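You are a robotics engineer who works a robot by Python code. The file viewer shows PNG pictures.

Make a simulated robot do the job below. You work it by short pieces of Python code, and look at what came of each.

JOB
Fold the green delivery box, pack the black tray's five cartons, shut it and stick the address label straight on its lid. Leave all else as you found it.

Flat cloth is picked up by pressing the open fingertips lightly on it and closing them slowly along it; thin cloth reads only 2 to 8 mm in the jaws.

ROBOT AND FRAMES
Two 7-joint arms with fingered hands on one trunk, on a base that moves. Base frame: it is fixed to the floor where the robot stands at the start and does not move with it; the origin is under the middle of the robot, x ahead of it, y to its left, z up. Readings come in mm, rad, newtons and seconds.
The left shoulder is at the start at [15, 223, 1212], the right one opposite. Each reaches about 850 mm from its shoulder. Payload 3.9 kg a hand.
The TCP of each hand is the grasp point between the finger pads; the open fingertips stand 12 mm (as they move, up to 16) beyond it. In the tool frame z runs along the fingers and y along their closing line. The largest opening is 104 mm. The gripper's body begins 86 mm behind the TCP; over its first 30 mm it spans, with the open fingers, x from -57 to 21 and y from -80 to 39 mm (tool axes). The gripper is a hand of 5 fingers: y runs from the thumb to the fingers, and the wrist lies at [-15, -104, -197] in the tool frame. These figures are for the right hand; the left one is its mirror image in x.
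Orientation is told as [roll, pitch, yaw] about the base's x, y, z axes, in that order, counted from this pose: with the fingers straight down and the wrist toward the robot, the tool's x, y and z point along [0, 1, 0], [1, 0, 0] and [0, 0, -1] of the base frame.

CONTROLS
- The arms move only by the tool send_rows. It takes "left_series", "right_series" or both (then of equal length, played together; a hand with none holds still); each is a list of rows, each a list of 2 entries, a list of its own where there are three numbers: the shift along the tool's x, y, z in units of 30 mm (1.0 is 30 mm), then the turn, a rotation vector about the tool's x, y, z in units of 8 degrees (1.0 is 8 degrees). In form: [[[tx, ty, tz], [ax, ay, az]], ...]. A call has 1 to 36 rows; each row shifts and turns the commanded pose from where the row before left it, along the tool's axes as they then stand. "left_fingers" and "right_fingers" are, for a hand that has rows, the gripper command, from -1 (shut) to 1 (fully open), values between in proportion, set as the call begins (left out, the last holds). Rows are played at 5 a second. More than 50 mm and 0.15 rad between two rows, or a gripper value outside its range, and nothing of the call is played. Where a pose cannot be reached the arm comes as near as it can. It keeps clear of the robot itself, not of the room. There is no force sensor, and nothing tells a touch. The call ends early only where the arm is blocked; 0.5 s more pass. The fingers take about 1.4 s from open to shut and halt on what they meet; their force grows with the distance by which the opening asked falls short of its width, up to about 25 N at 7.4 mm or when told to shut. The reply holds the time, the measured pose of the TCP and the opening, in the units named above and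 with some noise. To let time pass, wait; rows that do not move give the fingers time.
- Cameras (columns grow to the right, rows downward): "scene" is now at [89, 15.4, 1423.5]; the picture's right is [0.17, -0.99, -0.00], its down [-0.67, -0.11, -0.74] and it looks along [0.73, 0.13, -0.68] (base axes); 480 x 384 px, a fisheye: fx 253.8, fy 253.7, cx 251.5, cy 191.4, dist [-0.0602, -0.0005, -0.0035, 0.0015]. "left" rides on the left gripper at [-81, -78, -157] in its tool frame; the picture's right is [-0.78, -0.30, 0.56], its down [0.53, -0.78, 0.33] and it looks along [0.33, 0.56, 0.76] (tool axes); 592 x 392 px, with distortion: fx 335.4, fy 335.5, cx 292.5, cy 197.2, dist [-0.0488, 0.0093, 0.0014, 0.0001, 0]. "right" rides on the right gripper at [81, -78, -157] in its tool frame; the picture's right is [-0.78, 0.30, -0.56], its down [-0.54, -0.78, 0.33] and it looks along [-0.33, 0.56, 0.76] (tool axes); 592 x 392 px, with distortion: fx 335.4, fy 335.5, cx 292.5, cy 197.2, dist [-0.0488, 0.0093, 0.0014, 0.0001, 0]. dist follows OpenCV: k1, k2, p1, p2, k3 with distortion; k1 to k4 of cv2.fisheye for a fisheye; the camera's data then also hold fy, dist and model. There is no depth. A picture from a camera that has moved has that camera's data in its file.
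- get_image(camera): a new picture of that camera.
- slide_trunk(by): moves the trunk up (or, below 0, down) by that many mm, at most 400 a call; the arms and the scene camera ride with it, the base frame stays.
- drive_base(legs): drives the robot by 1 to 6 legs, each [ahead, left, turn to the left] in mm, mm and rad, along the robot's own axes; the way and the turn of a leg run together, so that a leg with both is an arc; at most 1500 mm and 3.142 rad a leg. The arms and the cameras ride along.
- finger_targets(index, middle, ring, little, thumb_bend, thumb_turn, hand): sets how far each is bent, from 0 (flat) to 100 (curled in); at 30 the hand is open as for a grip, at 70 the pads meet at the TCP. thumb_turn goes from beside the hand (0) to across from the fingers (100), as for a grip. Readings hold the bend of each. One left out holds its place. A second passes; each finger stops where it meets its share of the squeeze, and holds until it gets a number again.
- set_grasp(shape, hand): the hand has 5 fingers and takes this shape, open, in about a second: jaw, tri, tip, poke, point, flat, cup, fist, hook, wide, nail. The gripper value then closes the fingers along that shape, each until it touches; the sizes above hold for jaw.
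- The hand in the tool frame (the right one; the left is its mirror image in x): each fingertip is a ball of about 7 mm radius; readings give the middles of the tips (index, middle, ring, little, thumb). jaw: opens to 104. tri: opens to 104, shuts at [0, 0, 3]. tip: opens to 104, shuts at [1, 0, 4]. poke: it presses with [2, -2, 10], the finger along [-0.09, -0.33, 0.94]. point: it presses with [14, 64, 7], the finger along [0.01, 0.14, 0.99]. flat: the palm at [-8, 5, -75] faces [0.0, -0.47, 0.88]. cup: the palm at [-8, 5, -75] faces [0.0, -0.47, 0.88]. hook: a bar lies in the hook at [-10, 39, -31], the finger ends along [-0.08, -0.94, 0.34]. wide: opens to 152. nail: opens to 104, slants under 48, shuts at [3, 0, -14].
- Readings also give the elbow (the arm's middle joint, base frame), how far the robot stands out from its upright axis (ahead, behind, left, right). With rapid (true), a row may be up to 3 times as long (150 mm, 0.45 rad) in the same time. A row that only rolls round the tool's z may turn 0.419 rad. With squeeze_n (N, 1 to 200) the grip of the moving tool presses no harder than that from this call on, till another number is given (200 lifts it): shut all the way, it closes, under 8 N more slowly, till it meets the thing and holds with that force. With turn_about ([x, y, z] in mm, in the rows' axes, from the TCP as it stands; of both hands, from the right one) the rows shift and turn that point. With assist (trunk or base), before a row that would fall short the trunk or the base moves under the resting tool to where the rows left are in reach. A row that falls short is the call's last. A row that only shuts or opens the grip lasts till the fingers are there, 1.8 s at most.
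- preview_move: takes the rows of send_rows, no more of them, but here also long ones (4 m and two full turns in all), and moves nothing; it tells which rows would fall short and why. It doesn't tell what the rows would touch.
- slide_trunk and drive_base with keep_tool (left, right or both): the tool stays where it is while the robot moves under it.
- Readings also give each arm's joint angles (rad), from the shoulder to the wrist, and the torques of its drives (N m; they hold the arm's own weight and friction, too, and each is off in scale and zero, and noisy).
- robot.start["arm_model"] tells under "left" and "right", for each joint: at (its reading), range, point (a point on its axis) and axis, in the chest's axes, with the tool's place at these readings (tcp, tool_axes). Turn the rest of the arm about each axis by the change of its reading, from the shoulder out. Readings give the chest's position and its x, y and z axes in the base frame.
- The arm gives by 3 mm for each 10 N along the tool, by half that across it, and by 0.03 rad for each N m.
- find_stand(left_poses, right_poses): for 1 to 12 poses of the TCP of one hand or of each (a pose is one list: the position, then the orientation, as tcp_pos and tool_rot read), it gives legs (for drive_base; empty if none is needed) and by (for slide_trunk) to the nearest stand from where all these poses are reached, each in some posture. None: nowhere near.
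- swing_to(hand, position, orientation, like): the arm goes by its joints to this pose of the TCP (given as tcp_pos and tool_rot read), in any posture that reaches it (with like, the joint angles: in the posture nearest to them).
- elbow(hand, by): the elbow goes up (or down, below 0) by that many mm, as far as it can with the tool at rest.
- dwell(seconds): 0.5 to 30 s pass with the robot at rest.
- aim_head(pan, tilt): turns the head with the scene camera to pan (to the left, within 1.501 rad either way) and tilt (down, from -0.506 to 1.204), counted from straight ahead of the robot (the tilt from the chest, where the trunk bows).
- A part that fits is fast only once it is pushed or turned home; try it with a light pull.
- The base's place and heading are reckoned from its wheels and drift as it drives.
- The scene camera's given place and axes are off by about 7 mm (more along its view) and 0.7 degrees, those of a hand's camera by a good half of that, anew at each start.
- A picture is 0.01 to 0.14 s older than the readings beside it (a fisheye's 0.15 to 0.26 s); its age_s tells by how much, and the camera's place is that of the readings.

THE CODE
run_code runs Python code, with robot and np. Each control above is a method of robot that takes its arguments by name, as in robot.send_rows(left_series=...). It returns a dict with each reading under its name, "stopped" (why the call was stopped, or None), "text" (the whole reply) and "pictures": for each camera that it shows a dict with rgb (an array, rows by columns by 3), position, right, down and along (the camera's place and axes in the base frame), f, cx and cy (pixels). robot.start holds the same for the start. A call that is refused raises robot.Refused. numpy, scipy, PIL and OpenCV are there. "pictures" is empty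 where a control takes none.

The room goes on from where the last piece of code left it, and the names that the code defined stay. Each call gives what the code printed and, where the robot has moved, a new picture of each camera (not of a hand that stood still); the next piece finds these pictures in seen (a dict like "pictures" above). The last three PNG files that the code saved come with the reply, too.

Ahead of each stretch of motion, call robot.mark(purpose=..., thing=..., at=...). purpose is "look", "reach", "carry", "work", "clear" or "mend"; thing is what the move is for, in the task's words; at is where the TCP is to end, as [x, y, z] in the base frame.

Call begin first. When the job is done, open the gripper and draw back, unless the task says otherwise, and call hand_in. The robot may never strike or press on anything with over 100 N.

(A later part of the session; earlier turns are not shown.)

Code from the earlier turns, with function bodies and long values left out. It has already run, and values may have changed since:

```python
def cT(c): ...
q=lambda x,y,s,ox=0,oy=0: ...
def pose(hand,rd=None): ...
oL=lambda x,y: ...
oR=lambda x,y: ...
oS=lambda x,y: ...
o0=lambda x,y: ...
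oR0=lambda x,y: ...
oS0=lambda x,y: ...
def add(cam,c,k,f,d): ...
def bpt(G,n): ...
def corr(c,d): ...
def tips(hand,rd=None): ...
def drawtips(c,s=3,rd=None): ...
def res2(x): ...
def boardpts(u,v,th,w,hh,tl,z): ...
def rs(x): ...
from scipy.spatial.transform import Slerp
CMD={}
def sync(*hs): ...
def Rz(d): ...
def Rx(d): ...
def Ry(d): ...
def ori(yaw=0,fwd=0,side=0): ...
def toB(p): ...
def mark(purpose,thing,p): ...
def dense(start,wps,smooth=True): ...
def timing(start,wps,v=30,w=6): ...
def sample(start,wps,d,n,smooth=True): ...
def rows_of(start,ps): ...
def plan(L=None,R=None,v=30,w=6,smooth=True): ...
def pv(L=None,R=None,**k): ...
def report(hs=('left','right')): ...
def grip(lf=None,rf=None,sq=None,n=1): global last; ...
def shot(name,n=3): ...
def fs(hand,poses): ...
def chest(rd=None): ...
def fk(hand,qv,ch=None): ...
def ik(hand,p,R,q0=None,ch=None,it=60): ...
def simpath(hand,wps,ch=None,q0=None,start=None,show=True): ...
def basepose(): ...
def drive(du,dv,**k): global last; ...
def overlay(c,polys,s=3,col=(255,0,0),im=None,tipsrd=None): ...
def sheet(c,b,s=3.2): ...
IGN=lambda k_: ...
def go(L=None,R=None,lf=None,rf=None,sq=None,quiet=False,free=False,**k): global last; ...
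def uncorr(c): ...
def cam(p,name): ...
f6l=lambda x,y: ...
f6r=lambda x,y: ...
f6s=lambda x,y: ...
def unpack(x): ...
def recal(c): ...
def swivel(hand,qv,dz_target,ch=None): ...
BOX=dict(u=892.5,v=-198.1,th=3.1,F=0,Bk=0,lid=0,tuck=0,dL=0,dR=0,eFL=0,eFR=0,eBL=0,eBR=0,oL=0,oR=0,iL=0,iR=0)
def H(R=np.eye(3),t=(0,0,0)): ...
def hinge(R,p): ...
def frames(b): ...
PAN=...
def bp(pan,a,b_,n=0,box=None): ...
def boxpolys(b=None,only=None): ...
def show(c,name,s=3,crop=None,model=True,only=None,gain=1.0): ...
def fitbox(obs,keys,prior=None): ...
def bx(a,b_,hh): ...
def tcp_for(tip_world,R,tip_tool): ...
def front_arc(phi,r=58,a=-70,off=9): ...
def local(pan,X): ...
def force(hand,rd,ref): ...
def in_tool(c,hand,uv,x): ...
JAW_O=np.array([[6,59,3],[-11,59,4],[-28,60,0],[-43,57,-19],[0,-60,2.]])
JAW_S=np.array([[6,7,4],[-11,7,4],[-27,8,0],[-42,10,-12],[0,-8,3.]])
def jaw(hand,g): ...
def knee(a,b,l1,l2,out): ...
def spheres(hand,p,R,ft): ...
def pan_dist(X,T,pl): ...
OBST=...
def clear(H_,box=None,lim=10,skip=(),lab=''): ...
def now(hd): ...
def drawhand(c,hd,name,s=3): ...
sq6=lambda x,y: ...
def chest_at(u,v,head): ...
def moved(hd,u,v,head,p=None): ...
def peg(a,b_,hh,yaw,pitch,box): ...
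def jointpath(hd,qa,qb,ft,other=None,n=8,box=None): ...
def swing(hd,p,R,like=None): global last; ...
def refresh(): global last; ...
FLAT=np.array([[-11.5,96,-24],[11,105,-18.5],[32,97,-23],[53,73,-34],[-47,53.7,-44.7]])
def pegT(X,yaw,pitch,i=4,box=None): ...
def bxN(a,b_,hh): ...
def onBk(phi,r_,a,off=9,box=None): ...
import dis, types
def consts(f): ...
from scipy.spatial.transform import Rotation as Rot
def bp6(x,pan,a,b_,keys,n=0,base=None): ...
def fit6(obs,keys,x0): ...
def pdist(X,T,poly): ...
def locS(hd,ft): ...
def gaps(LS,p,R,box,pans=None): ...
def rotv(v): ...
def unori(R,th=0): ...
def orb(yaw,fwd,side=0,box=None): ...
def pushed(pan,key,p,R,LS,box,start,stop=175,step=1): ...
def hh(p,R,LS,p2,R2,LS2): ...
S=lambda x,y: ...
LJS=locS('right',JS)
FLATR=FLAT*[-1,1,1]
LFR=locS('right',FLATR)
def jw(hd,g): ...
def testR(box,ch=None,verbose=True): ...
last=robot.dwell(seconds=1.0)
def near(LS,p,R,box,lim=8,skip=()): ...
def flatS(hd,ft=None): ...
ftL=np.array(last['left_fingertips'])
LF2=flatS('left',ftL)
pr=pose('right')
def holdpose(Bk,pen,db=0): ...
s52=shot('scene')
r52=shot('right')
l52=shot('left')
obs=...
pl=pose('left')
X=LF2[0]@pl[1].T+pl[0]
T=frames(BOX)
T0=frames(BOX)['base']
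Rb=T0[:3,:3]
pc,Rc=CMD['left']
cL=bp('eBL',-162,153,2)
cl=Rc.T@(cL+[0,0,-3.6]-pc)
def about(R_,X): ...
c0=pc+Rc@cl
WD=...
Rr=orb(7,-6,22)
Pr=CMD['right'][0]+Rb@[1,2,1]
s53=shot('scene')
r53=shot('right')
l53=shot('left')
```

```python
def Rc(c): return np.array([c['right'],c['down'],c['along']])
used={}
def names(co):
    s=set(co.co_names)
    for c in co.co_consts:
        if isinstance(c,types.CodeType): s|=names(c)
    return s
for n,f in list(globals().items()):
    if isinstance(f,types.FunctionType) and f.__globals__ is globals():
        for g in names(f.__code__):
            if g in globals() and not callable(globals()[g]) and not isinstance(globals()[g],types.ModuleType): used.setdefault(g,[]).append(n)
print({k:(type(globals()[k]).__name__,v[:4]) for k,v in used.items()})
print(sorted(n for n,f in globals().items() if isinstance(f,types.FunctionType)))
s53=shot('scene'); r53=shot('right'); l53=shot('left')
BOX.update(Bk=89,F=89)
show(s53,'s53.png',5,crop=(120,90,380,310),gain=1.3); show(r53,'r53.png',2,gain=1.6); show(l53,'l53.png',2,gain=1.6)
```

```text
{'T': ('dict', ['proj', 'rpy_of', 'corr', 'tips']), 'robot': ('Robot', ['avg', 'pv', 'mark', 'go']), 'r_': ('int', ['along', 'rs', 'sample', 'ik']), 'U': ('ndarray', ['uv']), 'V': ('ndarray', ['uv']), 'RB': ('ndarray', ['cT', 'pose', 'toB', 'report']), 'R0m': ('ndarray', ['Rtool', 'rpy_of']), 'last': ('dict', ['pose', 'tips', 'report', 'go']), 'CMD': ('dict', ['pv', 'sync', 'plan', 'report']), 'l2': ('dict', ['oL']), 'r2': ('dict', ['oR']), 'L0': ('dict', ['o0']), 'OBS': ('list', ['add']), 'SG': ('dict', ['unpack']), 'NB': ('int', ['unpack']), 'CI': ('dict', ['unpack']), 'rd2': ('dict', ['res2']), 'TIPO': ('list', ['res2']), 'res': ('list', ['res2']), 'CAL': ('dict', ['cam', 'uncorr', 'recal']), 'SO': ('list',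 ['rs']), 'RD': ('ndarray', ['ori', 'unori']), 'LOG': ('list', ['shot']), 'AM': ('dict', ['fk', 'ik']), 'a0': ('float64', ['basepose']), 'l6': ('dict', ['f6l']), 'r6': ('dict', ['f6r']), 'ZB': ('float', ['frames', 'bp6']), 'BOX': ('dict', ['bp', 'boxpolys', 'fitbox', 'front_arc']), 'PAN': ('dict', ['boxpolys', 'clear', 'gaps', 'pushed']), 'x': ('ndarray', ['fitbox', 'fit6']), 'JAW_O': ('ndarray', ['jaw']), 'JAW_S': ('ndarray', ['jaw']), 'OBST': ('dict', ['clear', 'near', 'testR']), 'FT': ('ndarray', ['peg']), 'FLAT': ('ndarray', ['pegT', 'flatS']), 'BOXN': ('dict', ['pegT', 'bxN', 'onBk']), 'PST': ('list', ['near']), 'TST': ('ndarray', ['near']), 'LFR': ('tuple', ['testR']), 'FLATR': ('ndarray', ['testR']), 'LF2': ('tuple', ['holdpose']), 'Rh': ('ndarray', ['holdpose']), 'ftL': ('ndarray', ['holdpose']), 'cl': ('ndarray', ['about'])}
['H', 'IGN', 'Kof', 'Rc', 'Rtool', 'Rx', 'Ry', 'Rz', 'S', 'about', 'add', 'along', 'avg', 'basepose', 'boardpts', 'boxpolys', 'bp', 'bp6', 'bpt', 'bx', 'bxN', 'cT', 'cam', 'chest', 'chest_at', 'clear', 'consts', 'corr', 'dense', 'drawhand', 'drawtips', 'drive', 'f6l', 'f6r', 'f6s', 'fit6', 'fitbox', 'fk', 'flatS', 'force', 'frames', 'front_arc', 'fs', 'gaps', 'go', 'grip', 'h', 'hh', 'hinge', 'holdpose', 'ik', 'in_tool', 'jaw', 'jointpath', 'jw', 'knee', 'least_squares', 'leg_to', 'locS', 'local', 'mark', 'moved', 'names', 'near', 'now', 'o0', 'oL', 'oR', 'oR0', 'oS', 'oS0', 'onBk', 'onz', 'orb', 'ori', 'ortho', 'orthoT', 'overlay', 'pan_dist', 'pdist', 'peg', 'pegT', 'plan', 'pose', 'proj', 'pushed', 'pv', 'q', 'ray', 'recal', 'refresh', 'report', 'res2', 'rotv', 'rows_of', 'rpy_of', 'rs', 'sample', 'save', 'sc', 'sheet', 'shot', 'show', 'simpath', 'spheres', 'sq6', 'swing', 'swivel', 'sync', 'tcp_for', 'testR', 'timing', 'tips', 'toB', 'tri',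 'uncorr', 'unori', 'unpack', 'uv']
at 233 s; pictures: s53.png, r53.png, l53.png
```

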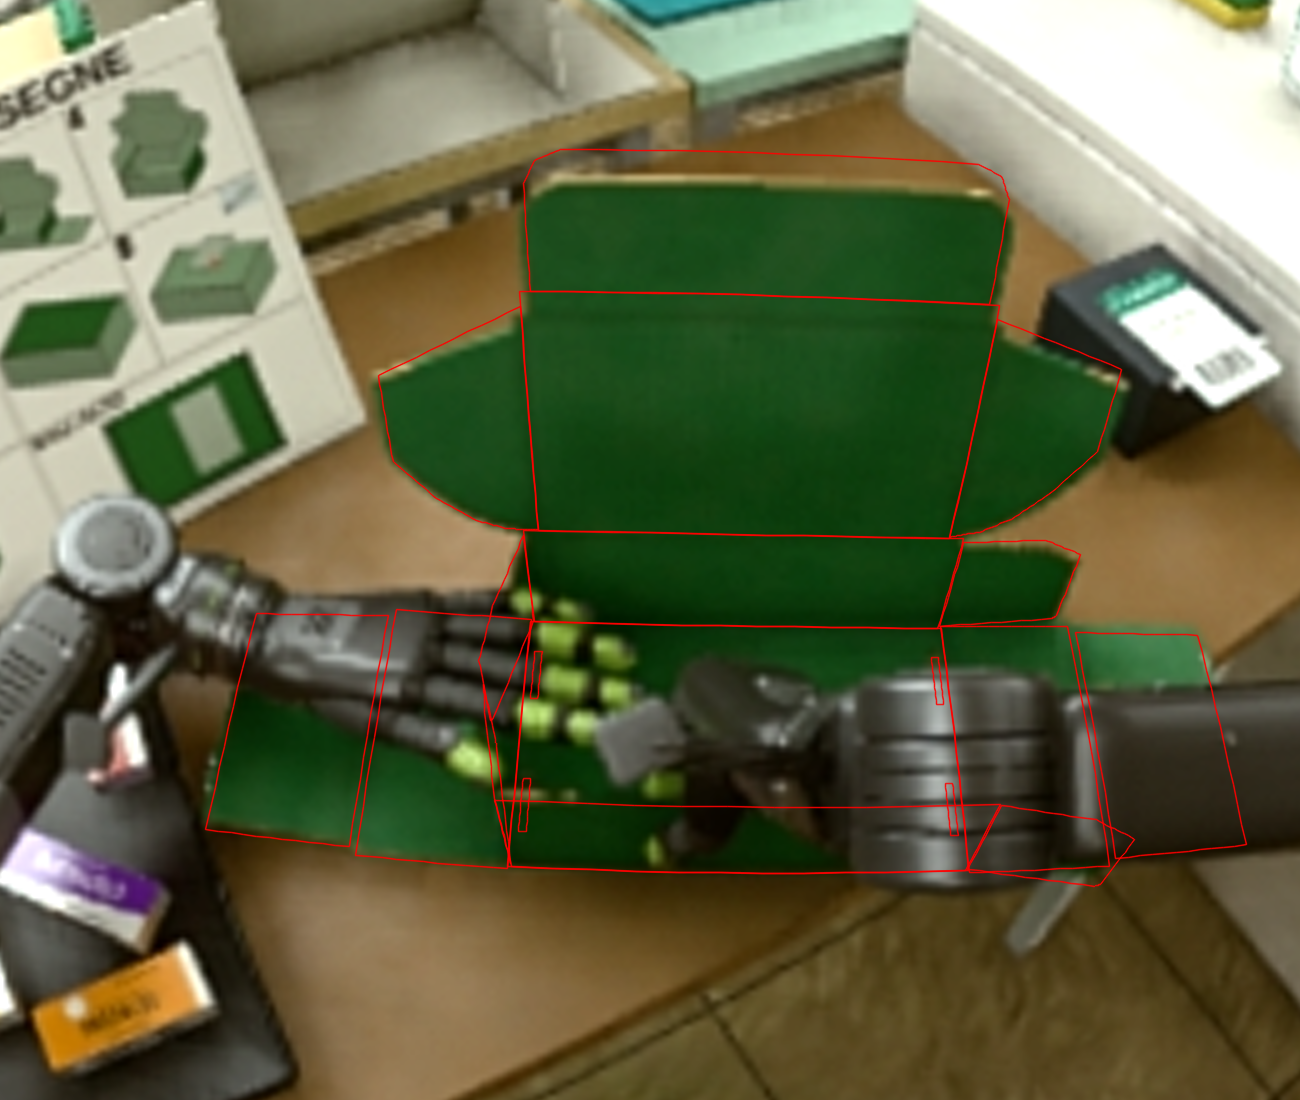

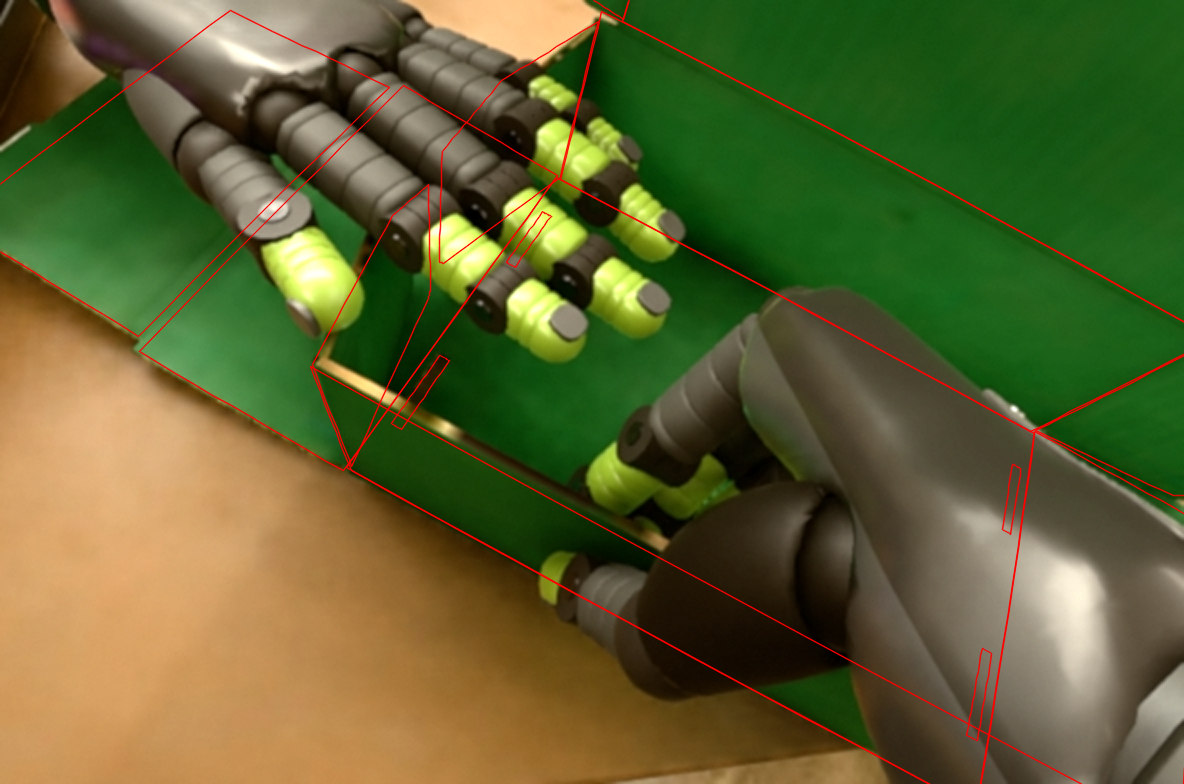

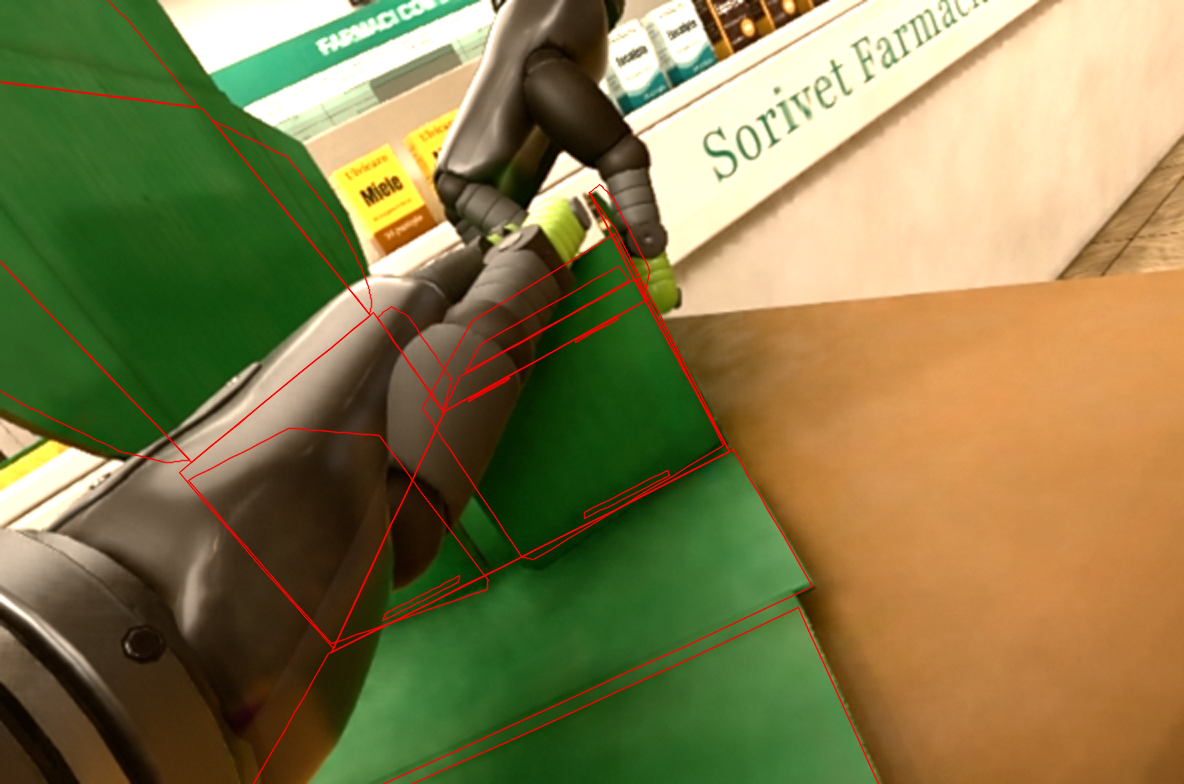

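```python
wHold=about(orb(-92,38,-9.5),c0+Rb@[0,-17.5,-11.5])
mark('work','hold the front and back walls upright by their left ears',wHold[0])
go(L=[wHold+(2,)],w=1.5)
print(np.round(np.array(last['left_fingertips'])-ftL,1))
```

```text
left at [ 716.8 -148.7  824.7] err [-0.5  1.3  1.8] rot err [ 0.3 -0.6  0.1] w 0.1 elbow [ 355.9 -210.9  952. ] tq [9.56, 5.23, 2.2, 1.88, -0.38, 0.09, 0.17]
[[-0.5  0.7 -0.6]
 [-0.7  0.3  0.2]
 [ 0.   0.   0. ]
 [ 1.4 -1.5  0.3]
 [-1.2  0.3 -0.8]]
at 235 s; pictures: scene, left
```

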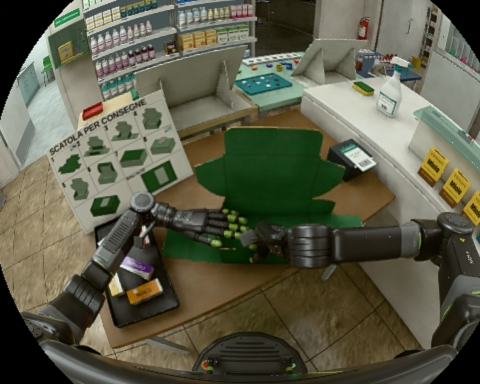

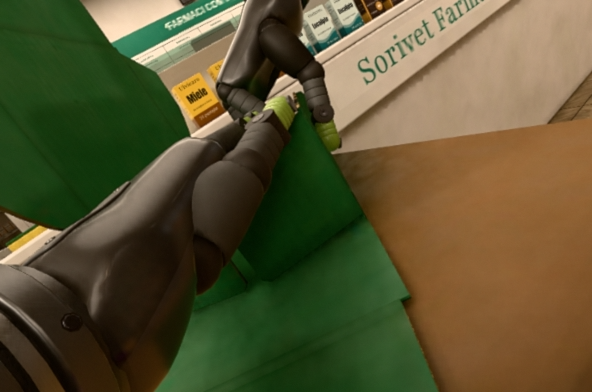

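```python
import inspect
print(BOX)
report()
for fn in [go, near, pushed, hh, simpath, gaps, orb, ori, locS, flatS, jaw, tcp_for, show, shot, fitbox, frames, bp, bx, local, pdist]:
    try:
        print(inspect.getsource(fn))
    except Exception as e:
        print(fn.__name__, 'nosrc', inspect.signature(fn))
print(PAN)
```

```text
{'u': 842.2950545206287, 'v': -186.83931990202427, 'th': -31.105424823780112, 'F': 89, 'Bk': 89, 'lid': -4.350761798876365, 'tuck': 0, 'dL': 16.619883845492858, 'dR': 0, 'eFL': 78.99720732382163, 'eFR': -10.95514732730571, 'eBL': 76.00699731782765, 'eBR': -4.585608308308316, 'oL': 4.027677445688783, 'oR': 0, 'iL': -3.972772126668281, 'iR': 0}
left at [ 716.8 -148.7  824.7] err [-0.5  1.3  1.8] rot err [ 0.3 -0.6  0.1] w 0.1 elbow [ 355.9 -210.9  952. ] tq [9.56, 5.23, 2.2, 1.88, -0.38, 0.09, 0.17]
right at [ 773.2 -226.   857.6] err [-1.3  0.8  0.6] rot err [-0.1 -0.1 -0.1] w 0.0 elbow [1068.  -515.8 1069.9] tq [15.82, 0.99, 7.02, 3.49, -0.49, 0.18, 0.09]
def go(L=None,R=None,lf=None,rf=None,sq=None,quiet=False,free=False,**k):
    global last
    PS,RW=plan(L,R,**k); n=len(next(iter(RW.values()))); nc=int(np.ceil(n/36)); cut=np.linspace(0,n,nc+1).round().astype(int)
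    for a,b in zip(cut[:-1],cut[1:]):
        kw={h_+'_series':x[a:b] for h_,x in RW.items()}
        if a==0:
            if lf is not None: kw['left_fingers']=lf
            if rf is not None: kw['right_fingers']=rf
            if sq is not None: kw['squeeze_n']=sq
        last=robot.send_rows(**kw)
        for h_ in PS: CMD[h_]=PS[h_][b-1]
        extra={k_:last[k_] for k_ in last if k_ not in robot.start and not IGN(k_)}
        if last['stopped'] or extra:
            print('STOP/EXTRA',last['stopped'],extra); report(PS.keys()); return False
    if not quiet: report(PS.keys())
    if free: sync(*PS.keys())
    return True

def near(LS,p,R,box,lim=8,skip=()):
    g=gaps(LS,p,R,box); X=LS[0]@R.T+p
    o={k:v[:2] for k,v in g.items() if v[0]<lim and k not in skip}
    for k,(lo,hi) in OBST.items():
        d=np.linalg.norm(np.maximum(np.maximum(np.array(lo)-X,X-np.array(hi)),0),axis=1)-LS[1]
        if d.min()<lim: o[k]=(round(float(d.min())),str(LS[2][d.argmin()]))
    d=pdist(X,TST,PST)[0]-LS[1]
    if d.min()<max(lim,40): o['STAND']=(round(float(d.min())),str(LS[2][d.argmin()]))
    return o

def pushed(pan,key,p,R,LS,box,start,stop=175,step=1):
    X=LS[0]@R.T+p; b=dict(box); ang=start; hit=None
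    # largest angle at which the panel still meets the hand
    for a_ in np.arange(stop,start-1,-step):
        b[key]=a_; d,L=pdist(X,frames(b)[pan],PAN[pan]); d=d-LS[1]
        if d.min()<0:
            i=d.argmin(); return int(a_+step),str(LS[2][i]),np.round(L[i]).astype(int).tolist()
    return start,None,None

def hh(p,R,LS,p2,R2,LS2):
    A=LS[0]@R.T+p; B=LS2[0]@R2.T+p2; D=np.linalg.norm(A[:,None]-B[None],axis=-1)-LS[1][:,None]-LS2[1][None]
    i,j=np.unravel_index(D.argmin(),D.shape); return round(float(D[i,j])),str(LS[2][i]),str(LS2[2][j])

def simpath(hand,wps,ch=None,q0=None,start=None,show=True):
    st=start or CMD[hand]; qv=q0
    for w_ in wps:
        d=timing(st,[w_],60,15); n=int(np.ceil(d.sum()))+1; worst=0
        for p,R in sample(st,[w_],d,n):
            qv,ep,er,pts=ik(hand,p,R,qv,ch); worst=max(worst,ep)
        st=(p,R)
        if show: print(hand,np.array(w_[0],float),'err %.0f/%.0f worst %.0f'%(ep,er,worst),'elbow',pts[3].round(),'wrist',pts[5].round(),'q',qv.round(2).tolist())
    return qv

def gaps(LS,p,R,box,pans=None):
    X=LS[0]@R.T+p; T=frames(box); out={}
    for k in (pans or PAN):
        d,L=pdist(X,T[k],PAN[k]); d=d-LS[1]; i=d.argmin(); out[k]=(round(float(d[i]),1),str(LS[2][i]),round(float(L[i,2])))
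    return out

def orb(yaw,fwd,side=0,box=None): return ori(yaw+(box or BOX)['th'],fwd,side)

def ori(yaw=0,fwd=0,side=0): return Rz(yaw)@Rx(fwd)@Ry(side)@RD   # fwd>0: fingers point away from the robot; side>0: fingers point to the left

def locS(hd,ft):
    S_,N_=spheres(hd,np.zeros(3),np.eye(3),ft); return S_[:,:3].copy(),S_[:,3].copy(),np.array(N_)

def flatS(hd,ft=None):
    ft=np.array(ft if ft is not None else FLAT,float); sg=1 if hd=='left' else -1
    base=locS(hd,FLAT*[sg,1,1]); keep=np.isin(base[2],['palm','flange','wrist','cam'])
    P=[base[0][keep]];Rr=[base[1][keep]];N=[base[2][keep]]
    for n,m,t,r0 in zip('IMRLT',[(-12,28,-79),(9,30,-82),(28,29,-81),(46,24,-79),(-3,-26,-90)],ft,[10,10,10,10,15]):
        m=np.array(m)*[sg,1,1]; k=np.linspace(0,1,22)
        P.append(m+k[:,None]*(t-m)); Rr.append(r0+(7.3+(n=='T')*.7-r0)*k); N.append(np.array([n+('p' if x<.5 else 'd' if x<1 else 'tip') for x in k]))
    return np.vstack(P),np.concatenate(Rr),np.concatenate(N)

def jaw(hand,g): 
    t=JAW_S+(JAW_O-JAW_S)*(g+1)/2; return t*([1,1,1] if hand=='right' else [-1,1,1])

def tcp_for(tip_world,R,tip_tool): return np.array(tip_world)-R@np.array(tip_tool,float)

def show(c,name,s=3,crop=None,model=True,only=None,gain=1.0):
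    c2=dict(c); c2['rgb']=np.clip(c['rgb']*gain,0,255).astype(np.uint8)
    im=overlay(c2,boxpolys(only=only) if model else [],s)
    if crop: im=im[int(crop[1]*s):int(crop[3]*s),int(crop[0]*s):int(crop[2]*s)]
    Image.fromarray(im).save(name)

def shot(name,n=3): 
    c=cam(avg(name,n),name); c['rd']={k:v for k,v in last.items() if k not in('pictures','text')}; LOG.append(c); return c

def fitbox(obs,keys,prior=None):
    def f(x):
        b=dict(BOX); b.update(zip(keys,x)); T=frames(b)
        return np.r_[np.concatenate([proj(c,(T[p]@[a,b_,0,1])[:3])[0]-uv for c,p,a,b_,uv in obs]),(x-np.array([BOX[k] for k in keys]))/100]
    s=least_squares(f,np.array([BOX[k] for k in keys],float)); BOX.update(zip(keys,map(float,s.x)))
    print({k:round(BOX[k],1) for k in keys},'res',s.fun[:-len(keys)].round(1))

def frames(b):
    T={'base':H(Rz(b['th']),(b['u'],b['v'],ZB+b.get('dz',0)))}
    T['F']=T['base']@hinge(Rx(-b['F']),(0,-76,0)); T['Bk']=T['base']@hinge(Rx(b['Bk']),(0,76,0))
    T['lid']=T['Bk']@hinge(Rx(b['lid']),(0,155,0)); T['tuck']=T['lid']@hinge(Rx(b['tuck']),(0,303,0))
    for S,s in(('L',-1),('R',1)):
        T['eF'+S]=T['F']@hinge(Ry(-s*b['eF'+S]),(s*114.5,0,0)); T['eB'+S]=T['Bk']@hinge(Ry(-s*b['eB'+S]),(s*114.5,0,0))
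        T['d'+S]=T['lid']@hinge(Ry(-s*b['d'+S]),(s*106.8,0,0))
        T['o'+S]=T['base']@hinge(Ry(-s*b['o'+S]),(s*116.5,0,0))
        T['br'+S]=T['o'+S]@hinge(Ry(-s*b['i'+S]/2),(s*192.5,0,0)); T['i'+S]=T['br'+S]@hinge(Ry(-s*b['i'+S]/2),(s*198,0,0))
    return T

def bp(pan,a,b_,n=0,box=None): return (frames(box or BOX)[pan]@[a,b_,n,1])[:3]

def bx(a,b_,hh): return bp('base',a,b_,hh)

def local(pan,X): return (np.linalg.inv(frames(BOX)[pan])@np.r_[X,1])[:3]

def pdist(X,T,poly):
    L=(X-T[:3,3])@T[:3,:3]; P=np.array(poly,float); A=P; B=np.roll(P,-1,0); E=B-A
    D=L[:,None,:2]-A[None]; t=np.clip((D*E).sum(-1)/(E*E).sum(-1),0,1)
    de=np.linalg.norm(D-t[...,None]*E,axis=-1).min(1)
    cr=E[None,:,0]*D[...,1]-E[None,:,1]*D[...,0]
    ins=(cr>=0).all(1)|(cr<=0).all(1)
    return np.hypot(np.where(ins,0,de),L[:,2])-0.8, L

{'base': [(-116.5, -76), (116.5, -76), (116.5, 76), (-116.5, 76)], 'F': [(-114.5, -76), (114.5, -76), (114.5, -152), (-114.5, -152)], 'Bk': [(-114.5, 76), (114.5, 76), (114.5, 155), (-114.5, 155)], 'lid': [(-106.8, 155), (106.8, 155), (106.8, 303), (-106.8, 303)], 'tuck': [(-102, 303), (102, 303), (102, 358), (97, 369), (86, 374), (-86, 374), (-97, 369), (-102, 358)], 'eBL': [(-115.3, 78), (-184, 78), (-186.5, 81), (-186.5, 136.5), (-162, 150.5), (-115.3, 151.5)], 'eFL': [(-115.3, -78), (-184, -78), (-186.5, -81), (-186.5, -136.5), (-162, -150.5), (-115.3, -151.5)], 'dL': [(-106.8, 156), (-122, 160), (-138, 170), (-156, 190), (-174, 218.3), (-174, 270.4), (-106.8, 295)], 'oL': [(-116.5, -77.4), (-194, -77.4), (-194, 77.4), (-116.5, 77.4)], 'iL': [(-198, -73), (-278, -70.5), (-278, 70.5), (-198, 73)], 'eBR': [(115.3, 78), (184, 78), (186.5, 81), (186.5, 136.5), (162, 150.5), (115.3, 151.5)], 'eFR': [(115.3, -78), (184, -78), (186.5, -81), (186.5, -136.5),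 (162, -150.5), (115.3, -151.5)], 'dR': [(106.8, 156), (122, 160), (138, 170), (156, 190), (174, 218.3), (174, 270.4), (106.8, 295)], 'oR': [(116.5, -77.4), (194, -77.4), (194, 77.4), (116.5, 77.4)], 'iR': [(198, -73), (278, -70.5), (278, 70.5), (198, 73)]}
at 235 s; pictures: none, as the robot has not moved
```

```python
print(FLAT, FLATR, JAW_O, JAW_S, OBST)
sc=shot('scene'); show(sc,'a.png',5,(120,90,380,310),model=False)
cl=shot('left'); show(cl,'b.png',2,model=False)
cr=shot('right'); show(cr,'c.png',2,model=False)
```

```text
[[-11.5  96.  -24. ]
 [ 11.  105.  -18.5]
 [ 32.   97.  -23. ]
 [ 53.   73.  -34. ]
 [-47.   53.7 -44.7]] [[ 11.5  96.  -24. ]
 [-11.  105.  -18.5]
 [-32.   97.  -23. ]
 [-53.   73.  -34. ]
 [ 47.   53.7 -44.7]] [[  6.  59.   3.]
 [-11.  59.   4.]
 [-28.  60.   0.]
 [-43.  57. -19.]
 [  0. -60.   2.]] [[  6.   7.   4.]
 [-11.   7.   4.]
 [-27.   8.   0.]
 [-42.  10. -12.]
 [  0.  -8.   3.]] {'dispenser': ((1168, -150, 815), (1275, -35, 922)), 'label': ((1185, -190, 905), (1275, -35, 925)), 'counter': ((1300, -2000, 0), (1800, 300, 940)), 'shelf': ((1320, -2000, 0), (1800, -200, 1125)), 'table': ((340, -291, 790), (1302, 295, 820.3)), 'tray': ((375, -252, 815), (572, 80, 846))}
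at 235 s; pictures: a.png, b.png, c.png
```

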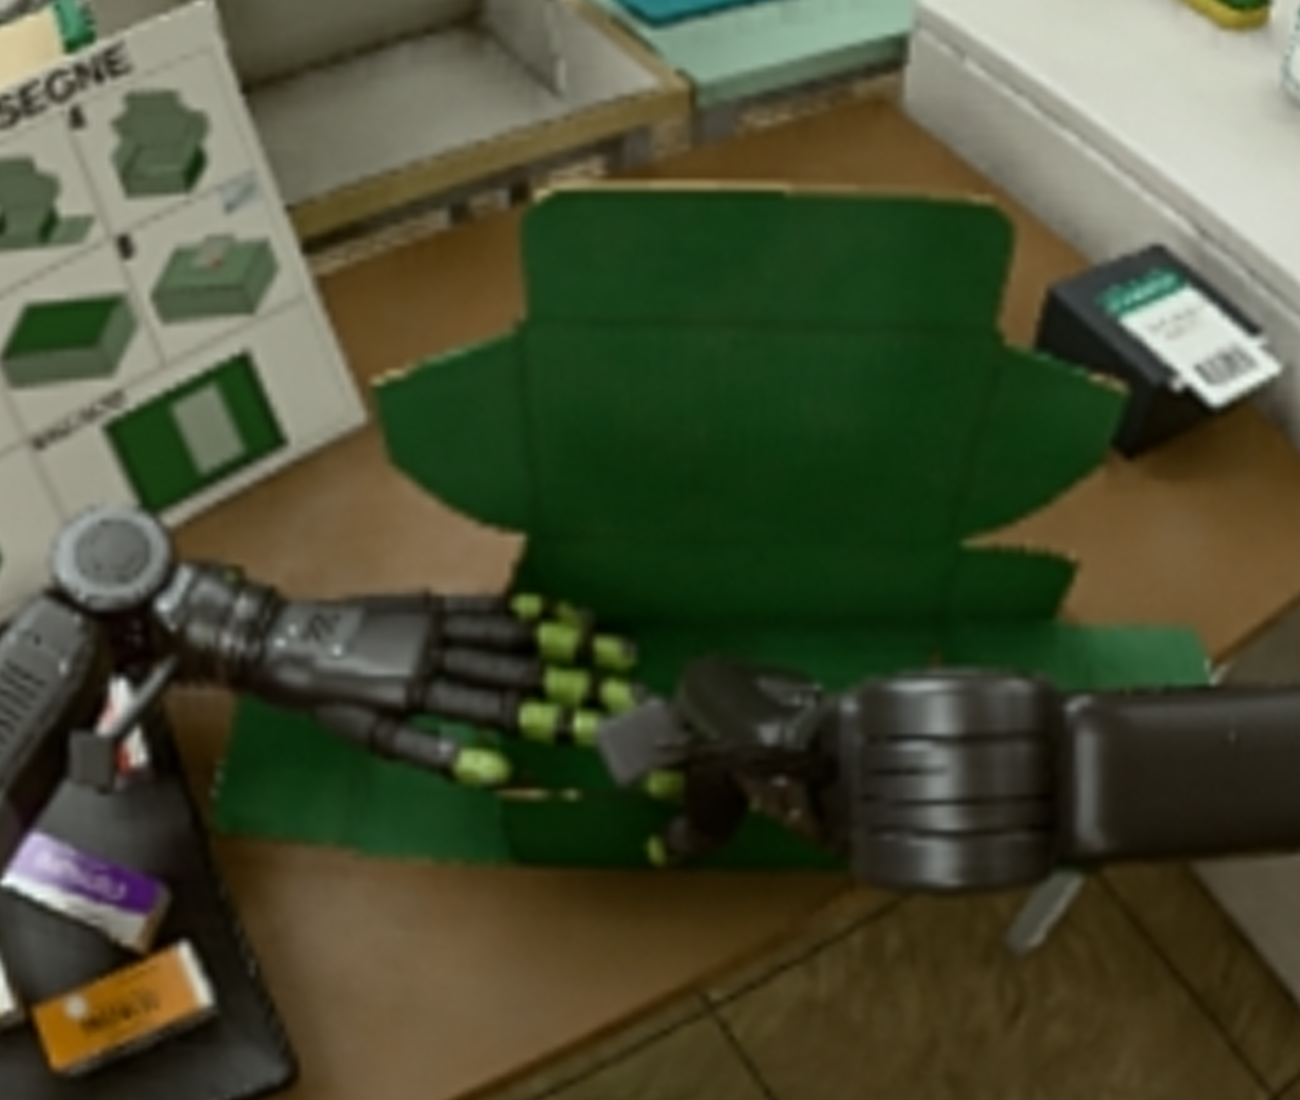

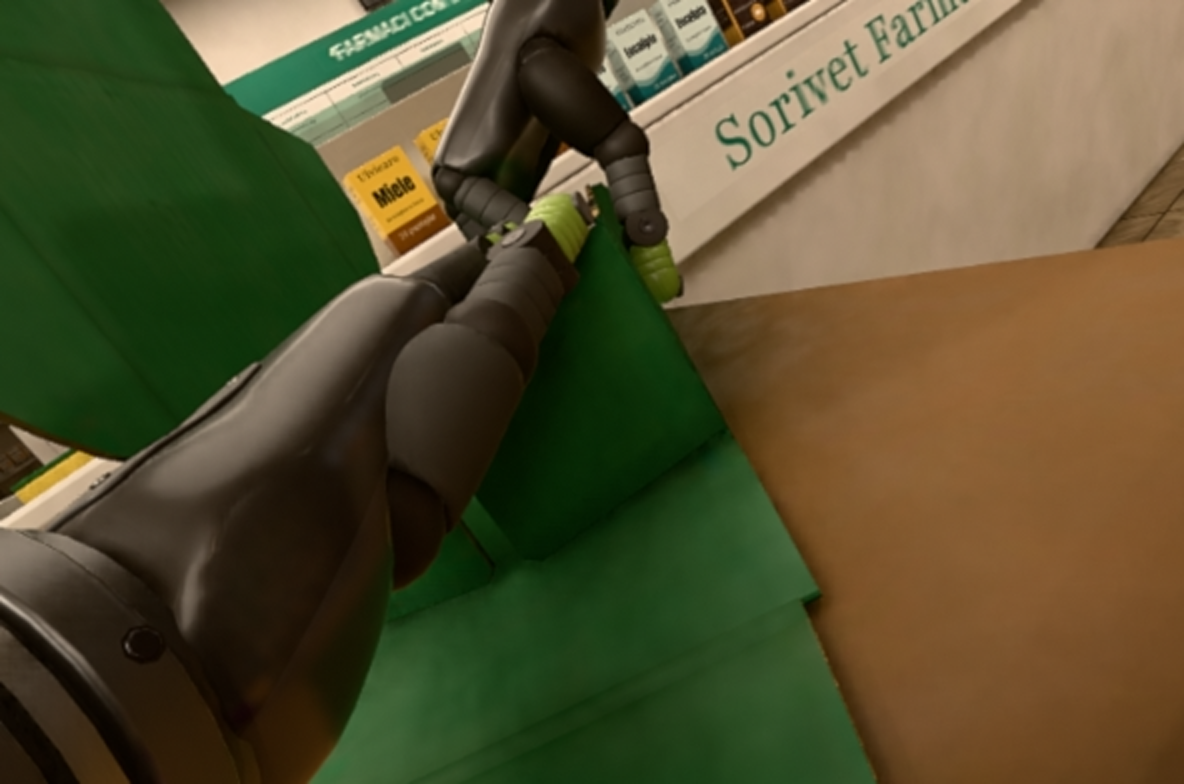

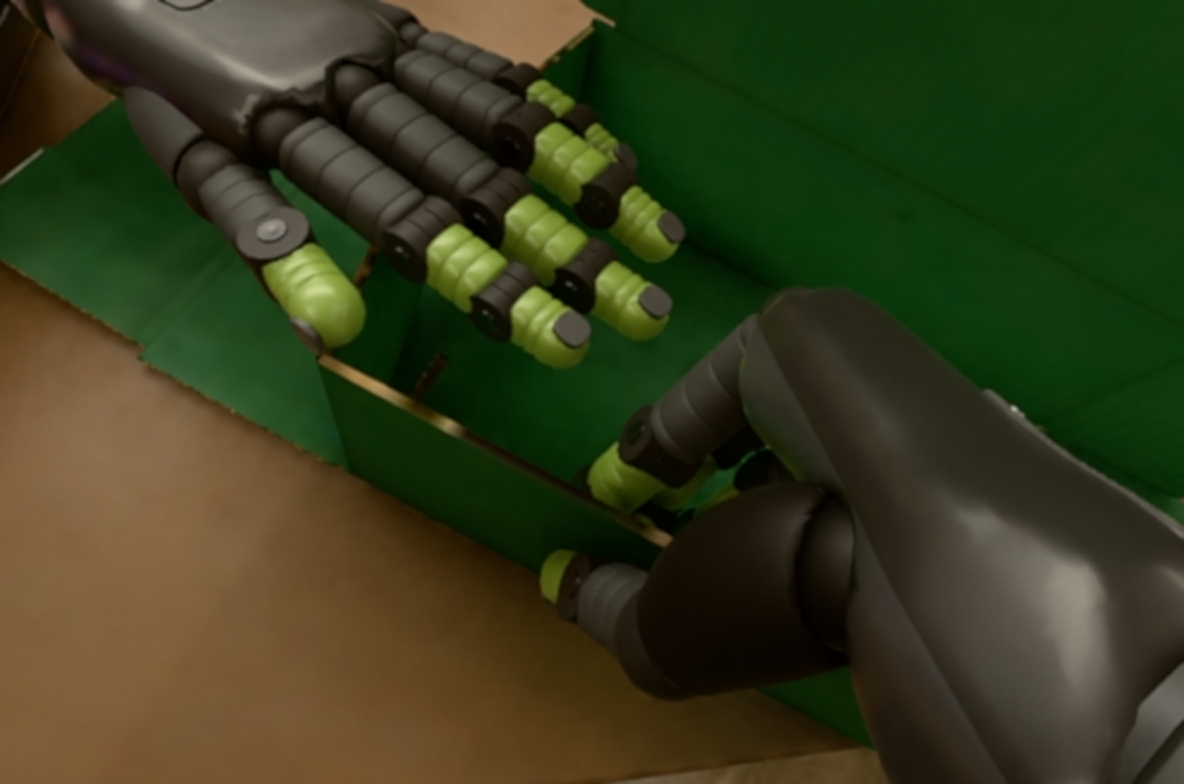

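```python
pL,RL=pose('left'); pR,RR=pose('right')
LSL=flatS('left',last['left_fingertips'])
for g in (-1,-.5,0,.5,1):
    LS=locS('right',jaw('right',g))
    for da,dh in((0,0),(10,0),(10,10),(20,20),(30,40)):
        p=pR+Rz(BOX['th'])@np.array([da,0,dh])
        print(g,da,dh,hh(p,RR,LS,pL,RL,LSL),near(LS,p,RR,BOX,5))
```

```text
-1 0 0 (7, 'Ip', 'Mtip') {'F': (-7.3, 'Ttip')}
-1 10 0 (16, 'Ip', 'Mtip') {'F': (-7.3, 'Ttip')}
-1 10 10 (15, 'Ip', 'Mtip') {'F': (-7.5, 'Ttip')}
-1 20 20 (24, 'Id', 'Mtip') {'F': (-7.7, 'Ttip')}
-1 30 40 (37, 'Id', 'Mtip') {'F': (-8.0, 'Ttip')}
-0.5 0 0 (2, 'Ip', 'Mtip') {}
-0.5 10 0 (11, 'Ip', 'Mtip') {}
-0.5 10 10 (9, 'Ip', 'Mtip') {}
-0.5 20 20 (19, 'Id', 'Mtip') {}
-0.5 30 40 (29, 'Id', 'Mtip') {'F': (4.8, 'Ttip')}
0 0 0 (1, 'Ip', 'Mtip') {}
0 10 0 (10, 'Ip', 'Mtip') {}
0 10 10 (8, 'Id', 'Mtip') {}
0 20 20 (16, 'Id', 'Mtip') {}
0 30 40 (23, 'Itip', 'Mtip') {}
0.5 0 0 (2, 'Ip', 'Mtip') {}
0.5 10 0 (11, 'Ip', 'Mtip') {}
0.5 10 10 (8, 'Id', 'Mtip') {}
0.5 20 20 (15, 'Id', 'Mtip') {}
0.5 30 40 (19, 'Itip', 'Mtip') {}
1 0 0 (1, 'Ip', 'Mtip') {}
1 10 0 (11, 'Ip', 'Mtip') {}
1 10 10 (8, 'Id', 'Mtip') {}
1 20 20 (15, 'Id', 'Mtip') {}
1 30 40 (20, 'Itip', 'Mtip') {}
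at 235 s; pictures: none, as the robot has not moved
```

```python
def earpath(L,box=None):
    box=box or BOX; W=[]
    for X,y,f,s_ in L:
        R_=orb(y,f,s_,box); W.append((tcp_for(bp('base',*X,box),R_,FLATR[0]),R_))
    return W
LFRe=[((168,-172,52),92,18,5),((165,-135,52),94,18,10),((160,-102,52),97,18,15),((148,-66,52),100,18,22),((122,-38,53),105,18,28),((98,-30,54),108,18,31),((82,-33,54),112,18,33),((70,-40,54),114,18,33)]
for sg in (1,-1):
  print('side sign',sg)
  for X,y,f,s_ in LFRe:
    (p,R_),=earpath([(X,y,f,s_*sg)])
    a=pushed('eFR','eFR',p,R_,LFR,BOX,-12)
    b=dict(BOX,eFR=a[0])
    print(X,a,near(LFR,p,R_,b,10,skip=('eFR',)),hh(p,R_,LFR,pL,RL,LSL))
```

```text
side sign 1
(168, -172, 52) (-12, None, None) {} (230, 'Rtip', 'Mtip')
(165, -135, 52) (14, 'Ld', [187, -125, -7]) {} (212, 'Rtip', 'Mtip')
(160, -102, 52) (43, 'Ltip', [185, -113, -7]) {} (197, 'Rtip', 'Mtip')
(148, -66, 52) (76, 'Rtip', [167, -111, -7]) {} (177, 'Mtip', 'Mtip')
(122, -38, 53) (110, 'Mtip', [167, -116, -8]) {'eBR': (6.0, 'palm'), 'label': (6, 'wrist')} (148, 'Mtip', 'Mtip')
(98, -30, 54) (128, 'Mtip', [182, -116, -7]) {'eBR': (-15.0, 'palm'), 'dispenser': (6, 'wrist'), 'label': (-22, 'wrist')} (124, 'Mtip', 'Mtip')
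(82, -33, 54) (140, 'Mtip', [188, -116, -7]) {'Bk': (-1.8, 'palm'), 'eBR': (-16.1, 'palm'), 'dispenser': (-12, 'wrist'), 'label': (-10, 'wrist')} (108, 'Mtip', 'Mtip')
(70, -40, 54) (149, 'Itip', [172, -129, -8]) {'Bk': (-6.7, 'palm'), 'eBR': (-19.4, 'flange'), 'dispenser': (-5, 'wrist'), 'label': (7, 'wrist')} (97, 'Mtip', 'Mtip')
side sign -1
(168, -172, 52) (-12, None, None) {} (231, 'Rtip', 'Mtip')
(165, -135, 52) (10, 'Ltip', [189, -141, -6]) {} (214, 'Mtip', 'Mtip')
(160, -102, 52) (32, 'Rtip', [160, -138, -7]) {} (198, 'Mtip', 'Mtip')
(148, -66, 52) (68, 'Rtip', [174, -142, -7]) {} (179, 'Mtip', 'Mtip')
(122, -38, 53) (103, 'Mtip', [173, -136, -7]) {} (150, 'Mtip', 'Mtip')
(98, -30, 54) (121, 'Mtip', [187, -138, -8]) {} (126, 'Mtip', 'Mtip')
(82, -33, 54) (135, 'Itip', [169, -129, -7]) {} (109, 'Mtip', 'Mtip')
(70, -40, 54) (149, 'Itip', [172, -129, -8]) {'F': (9.1, 'Ttip')} (96, 'Mtip', 'Mtip')
at 235 s; pictures: none, as the robot has not moved
```

```python
FRe=[((168,-172,52),92,18,-5),((165,-135,52),94,18,-10),((160,-102,52),97,18,-15),((148,-66,52),100,18,-22),((122,-38,53),105,18,-28),((98,-30,54),108,18,-31),((82,-33,54),112,18,-33),((70,-40,54),114,18,-33)]
BRe=[((205,60,52),72,14,0),((200,104,52),70,12,0),((168,102,52),70,12,0),((167,72,52),71,13,0),((152,46,50),73,15,0),((126,24,48),76,16,0),((100,12,47),78,17,0),((76,8,46),80,18,0),((62,13,46),80,18,0)]
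b0=dict(BOX,eFR=80)
for X,y,f,s_ in BRe:
    (p,R_),=earpath([(X,y,f,s_)])
    a=pushed('eBR','eBR',p,R_,LFR,b0,-5)
    b=dict(b0,eBR=a[0])
    print(X,a,near(LFR,p,R_,b,14,skip=('eBR',)),hh(p,R_,LFR,pL,RL,LSL))
qv=simpath('right',earpath(FRe+BRe))
```

```text
(205, 60, 52) (-5, None, None) {} (259, 'Itip', 'Mtip')
(200, 104, 52) (-5, None, None) {} (268, 'Itip', 'Rtip')
(168, 102, 52) (-5, None, None) {} (238, 'Itip', 'Rtip')
(167, 72, 52) (16, 'Id', [184, 139, -7]) {} (226, 'Itip', 'Rtip')
(152, 46, 50) (49, 'Itip', [163, 125, -7]) {} (205, 'Itip', 'Mtip')
(126, 24, 48) (92, 'Mtip', [143, 121, -8]) {} (174, 'Itip', 'Mtip')
(100, 12, 47) (127, 'Rtip', [136, 122, -8]) {'eFR': (3.1, 'Id')} (146, 'Itip', 'Mtip')
(76, 8, 46) (157, 'Ltip', [121, 124, -8]) {'Bk': (1.9, 'Ltip'), 'eFR': (-4.8, 'Td'), 'dR': (13.5, 'Lp')} (123, 'Itip', 'Mtip')
(62, 13, 46) (176, 'Ltip', [132, 124, -3]) {'Bk': (-3.1, 'Ltip'), 'lid': (7.8, 'Ld'), 'eFR': (-8.1, 'Td'), 'dR': (5.9, 'Lp')} (111, 'Itip', 'Mtip')
right [ 977.5 -450.   822.5] err 0/0 worst 0 elbow [1099. -740. 1197.] wrist [1116. -530.  978.] q [1.64, 1.43, -2.44, 1.85, -0.39, 0.75, 0.92]
right [ 996.2 -412.4  823.8] err 0/0 worst 0 elbow [1107. -713. 1196.] wrist [1130. -503.  979.] q [1.6, 1.35, -2.39, 1.77, -0.28, 0.74, 0.82]
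right [1011.3 -375.8  825.1] err 0/0 worst 0 elbow [1113. -687. 1192.] wrist [1142. -474.  978.] q [1.55, 1.27, -2.32, 1.69, -0.2, 0.75, 0.72]
right [1022.  -332.4  827.3] err 0/0 worst 0 elbow [1115. -662. 1183.] wrist [1147. -445.  974.] q [1.49, 1.19, -2.24, 1.61, -0.1, 0.73, 0.59]
right [1016.1 -285.8  830.3] err 0/0 worst 0 elbow [1116. -630. 1172.] wrist [1143. -405.  970.] q [1.43, 1.09, -2.16, 1.53, -0.05, 0.74, 0.49]
right [1000.3 -261.2  832.4] err 0/0 worst 0 elbow [1115. -612. 1166.] wrist [1130. -383.  968.] q [1.41, 1.03, -2.12, 1.52, -0.03, 0.72, 0.44]
right [ 985.  -248.8  833.1] err 0/0 worst 0 elbow [1113. -598. 1162.] wrist [1121. -367.  966.] q [1.39, 0.99, -2.1, 1.5, -0.03, 0.74, 0.41]
right [ 970.7 -245.5  833.1] err 0/0 worst 0 elbow [1112. -590. 1161.] wrist [1111. -359.  966.] q [1.4, 0.97, -2.11, 1.51, -0.04, 0.73, 0.41]
right [1114.7 -299.9  827.5] err 0/0 worst 0 elbow [1116. -602. 1196.] wrist [1224. -403.  994.] q [1.59, 1.01, -2.38, 1.25, 0.01, 0.83, 1.1]
right [1132.  -263.1  830.6] err 0/0 worst 0 elbow [1111. -566. 1193.] wrist [1234. -365. 1002.] q [1.58, 0.9, -2.38, 1.11, 0.03, 0.85, 1.18]
right [1103.6 -248.3  830.6] err 0/0 worst 0 elbow [1110. -561. 1198.] wrist [1205. -350. 1002.] q [1.6, 0.88, -2.38, 1.2, 0.03, 0.75, 1.2]
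right [1087.8 -271.7  829. ] err 0/0 worst 0 elbow [1115. -585. 1201.] wrist [1193. -374.  998.] q [1.62, 0.96, -2.39, 1.32, 0.01, 0.71, 1.16]
right [1062.5 -282.7  824. ] err 0/0 worst 0 elbow [1116. -597. 1197.] wrist [1175. -386.  987.] q [1.6, 0.99, -2.37, 1.4, 0.01, 0.68, 1.11]
right [1031.2 -284.   820.5] err 0/0 worst 0 elbow [1116. -596. 1194.] wrist [1151. -383.  981.] q [1.59, 0.99, -2.36, 1.47, 0.01, 0.65, 1.08]
right [1003.9 -277.8  818. ] err 0/0 worst 0 elbow [1115. -589. 1190.] wrist [1129. -375.  976.] q [1.56, 0.97, -2.34, 1.52, 0.01, 0.61, 1.06]
right [ 982.3 -265.7  815.5] err 0/0 worst 0 elbow [1112. -575. 1185.] wrist [1113. -360.  971.] q [1.54, 0.92, -2.31, 1.52, 0.03, 0.6, 1.04]
right [ 972.9 -254.2  815.5] err 0/0 worst 0 elbow [1110. -564. 1183.] wrist [1103. -348.  971.] q [1.53, 0.89, -2.3, 1.52, 0.04, 0.58, 1.05]
at 235 s; pictures: none, as the robot has not moved
```

```python
def earpose(ang,rho,hh_,y,f,s_,tipi,side='B',box=None):
    box=dict(box or BOX); key='e'+side+'R'; box[key]=ang
    R_=orb(y,f,s_,box)
    T=frames(box)[key]; sg=1 if side=='B' else -1
    X=(T@[114.5+rho,sg*(76+hh_),-8,1])[:3]
    return tcp_for(X,R_,FLATR[tipi]),R_,box
res=[]
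for y in (50,60,70,80):
  for f in (-15,-5,5,15):
    for s_ in (-30,-15,0):
      for tipi in (0,1,2):
        p,R_,b=earpose(149,52,45,y,f,s_,tipi,box=b0)
        g=gaps(LFR,p,R_,b); m=min(v[0] for k,v in g.items() if k!='eBR'); e=g['eBR'][0]
        n_=near(LFR,p,R_,b,15); ob=[k for k in n_ if k in OBST]
        if e>-1.5: res.append((m,y,f,s_,tipi,e,min((v[0],k,v[1]) for k,v in g.items() if k!='eBR'),ob))
for r in sorted(res,key=lambda r:-r[0])[:20]: print(r)
```

```text
(23.1, 50, -15, 0, 2, 0.2, (23.1, 'Bk', 'Ltip'), [])
(18.1, 60, -15, 0, 2, 0.2, (18.1, 'Bk', 'Ltip'), [])
(16.2, 50, -5, 0, 2, 0.1, (16.2, 'eFR', 'Tp'), [])
(15.5, 50, -15, -15, 2, 0.2, (15.5, 'F', 'Td'), [])
(14.4, 50, -5, 0, 1, 0.2, (14.4, 'eFR', 'Td'), [])
(14.0, 50, -15, -15, 1, -0.9, (14.0, 'Bk', 'Ltip'), [])
(13.4, 70, -15, 0, 2, 0.2, (13.4, 'Bk', 'Ltip'), [])
(12.8, 50, -15, -30, 1, -1.0, (12.8, 'eFR', 'Tp'), [])
(12.7, 50, -15, 0, 1, -0.3, (12.7, 'Bk', 'Ltip'), [])
(12.3, 60, -15, -15, 2, 0.2, (12.3, 'eFR', 'Tp'), [])
(10.8, 60, -5, 0, 2, 0.2, (10.8, 'eFR', 'Td'), [])
(6.7, 50, -5, -15, 1, 0.2, (6.7, 'eFR', 'Tp'), [])
(5.0, 50, -5, -15, 2, -0.5, (5.0, 'F', 'Tp'), [])
(4.3, 70, -5, 0, 2, 0.2, (4.3, 'eFR', 'Td'), [])
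(2.4, 70, -15, -15, 2, 0.2, (2.4, 'eFR', 'Td'), [])
(1.6, 50, -15, -30, 2, 0.2, (1.6, 'F', 'Tp'), [])
(-1.5, 50, 5, 0, 2, -0.5, (-1.5, 'eFR', 'Tp'), [])
(-2.0, 50, 5, 0, 1, 0.2, (-2.0, 'eFR', 'Td'), [])
(-2.0, 80, -5, 0, 2, -0.4, (-2.0, 'eFR', 'Td'), [])
(-3.0, 60, -15, -30, 2, 0.2, (-3.0, 'eFR', 'Tp'), [])
at 235 s; pictures: none, as the robot has not moved
```

```python
def chk(W,pan,b0,start,sub=3,lim=10):
    P_=[W[0][:2]]
    for w0,w1 in zip(W[:-1],W[1:]):
        sl=Slerp([0,1],Rot.from_matrix([w0[1],w1[1]]))
        for t in np.linspace(0,1,sub+1)[1:]: P_.append((w0[0]+(w1[0]-w0[0])*t,sl(t).as_matrix()))
    for i,(p,R_) in enumerate(P_):
        a=pushed(pan,pan,p,R_,LFR,b0,start); b=dict(b0); b[pan]=a[0]
        print('*' if i%sub==0 else ' ',local('base',p+R_@FLATR[0]).round(),a,near(LFR,p,R_,b,lim,skip=(pan,)))
WB=earpath([((208,50,52),72,10,0),((200,100,52),72,10,0),((170,102,52),72,10,0),((168,72,52),70,8,0),((152,44,50),66,3,0)])
WB+=[earpose(*x,box=b0)[:2] for x in((90,52,46,60,-4,0,1),(120,54,45,54,-10,0,1),(137,56,45,50,-13,0,1),(149,57,45,48,-15,0,1))]
chk(WB,'eBR',b0,-5,2)
qv=simpath('right',WB,q0=qv)
```

```text
* [208.  50.  52.] (-5, None, None) {}
  [204.  75.  52.] (-5, None, None) {}
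* [200. 100.  52.] (-5, None, None) {}
  [185. 101.  52.] (-5, None, None) {}
* [170. 102.  52.] (-5, None, None) {}
  [169.  87.  52.] (4, 'Id', [185, 141, -8]) {}
* [168.  72.  52.] (16, 'Id', [184, 141, -7]) {}
  [160.  58.  51.] (32, 'Itip', [163, 127, -7]) {}
* [152.  44.  50.] (51, 'Itip', [164, 125, -8]) {}
  [135.  23.  52.] (77, 'Itip', [172, 127, -7]) {}
* [119.   1.  53.] (93, 'Itip', [190, 128, -7]) {'eFR': (-4.8, 'Id')}
  [103.   2.  53.] (106, 'Mtip', [166, 121, -7]) {'eFR': (-4.0, 'Ttip')}
* [88.  3. 53.] (120, 'Mtip', [169, 121, -7]) {'eFR': (7.7, 'Td')}
  [79.  7. 53.] (129, 'Mtip', [169, 121, -7]) {}
* [70. 11. 53.] (137, 'Mtip', [171, 121, -7]) {}
  [65. 15. 53.] (143, 'Mtip', [171, 121, -7]) {}
* [60. 19. 53.] (149, 'Mtip', [172, 121, -7]) {}
right [1114.1 -312.3  833.7] err 0/0 worst 0 elbow [1111. -655. 1148.] wrist [1215. -406. 1010.] q [1.18, 1.15, -1.65, 1.33, 2.48, -0.87, -1.6]
right [1133.1 -265.3  833.7] err 0/0 worst 0 elbow [1109. -604. 1136.] wrist [1234. -359. 1010.] q [1.21, 1.0, -1.63, 1.1, 2.49, -0.95, -1.61]
right [1108.4 -248.1  833.7] err 0/0 worst 0 elbow [1108. -598. 1137.] wrist [1210. -342. 1010.] q [1.22, 0.98, -1.65, 1.17, 2.46, -0.88, -1.54]
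right [1089.9 -276.2  836.9] err 0/0 worst 0 elbow [1113. -631. 1151.] wrist [1184. -369. 1018.] q [1.26, 1.09, -1.71, 1.39, 2.38, -0.77, -1.42]
right [1058.7 -298.7  843. ] err 0/0 worst 0 elbow [1115. -653. 1173.] wrist [1137. -384. 1035.] q [1.38, 1.17, -1.85, 1.64, 2.14, -0.62, -1.09]
right [1001.6 -327.   857.8] err 0/0 worst 0 elbow [1116. -663. 1199.] wrist [1058. -399. 1062.] q [1.58, 1.2, -2.07, 1.96, 1.59, -0.56, -0.37]
right [ 967.9 -315.8  867.9] err 0/0 worst 0 elbow [1118. -625. 1208.] wrist [1008. -373. 1080.] q [1.64, 1.09, -2.08, 2.05, 1.31, -0.68, 0.12]
right [ 950.9 -303.9  873.4] err 0/0 worst 0 elbow [1116. -597. 1211.] wrist [ 984. -353. 1089.] q [1.65, 1.0, -2.06, 2.06, 1.24, -0.77, 0.32]
right [ 943.3 -293.   876.9] err 0/0 worst 0 elbow [1113. -577. 1213.] wrist [ 972. -336. 1095.] q [1.65, 0.94, -2.05, 2.04, 1.25, -0.82, 0.4]
at 235 s; pictures: none, as the robot has not moved
```

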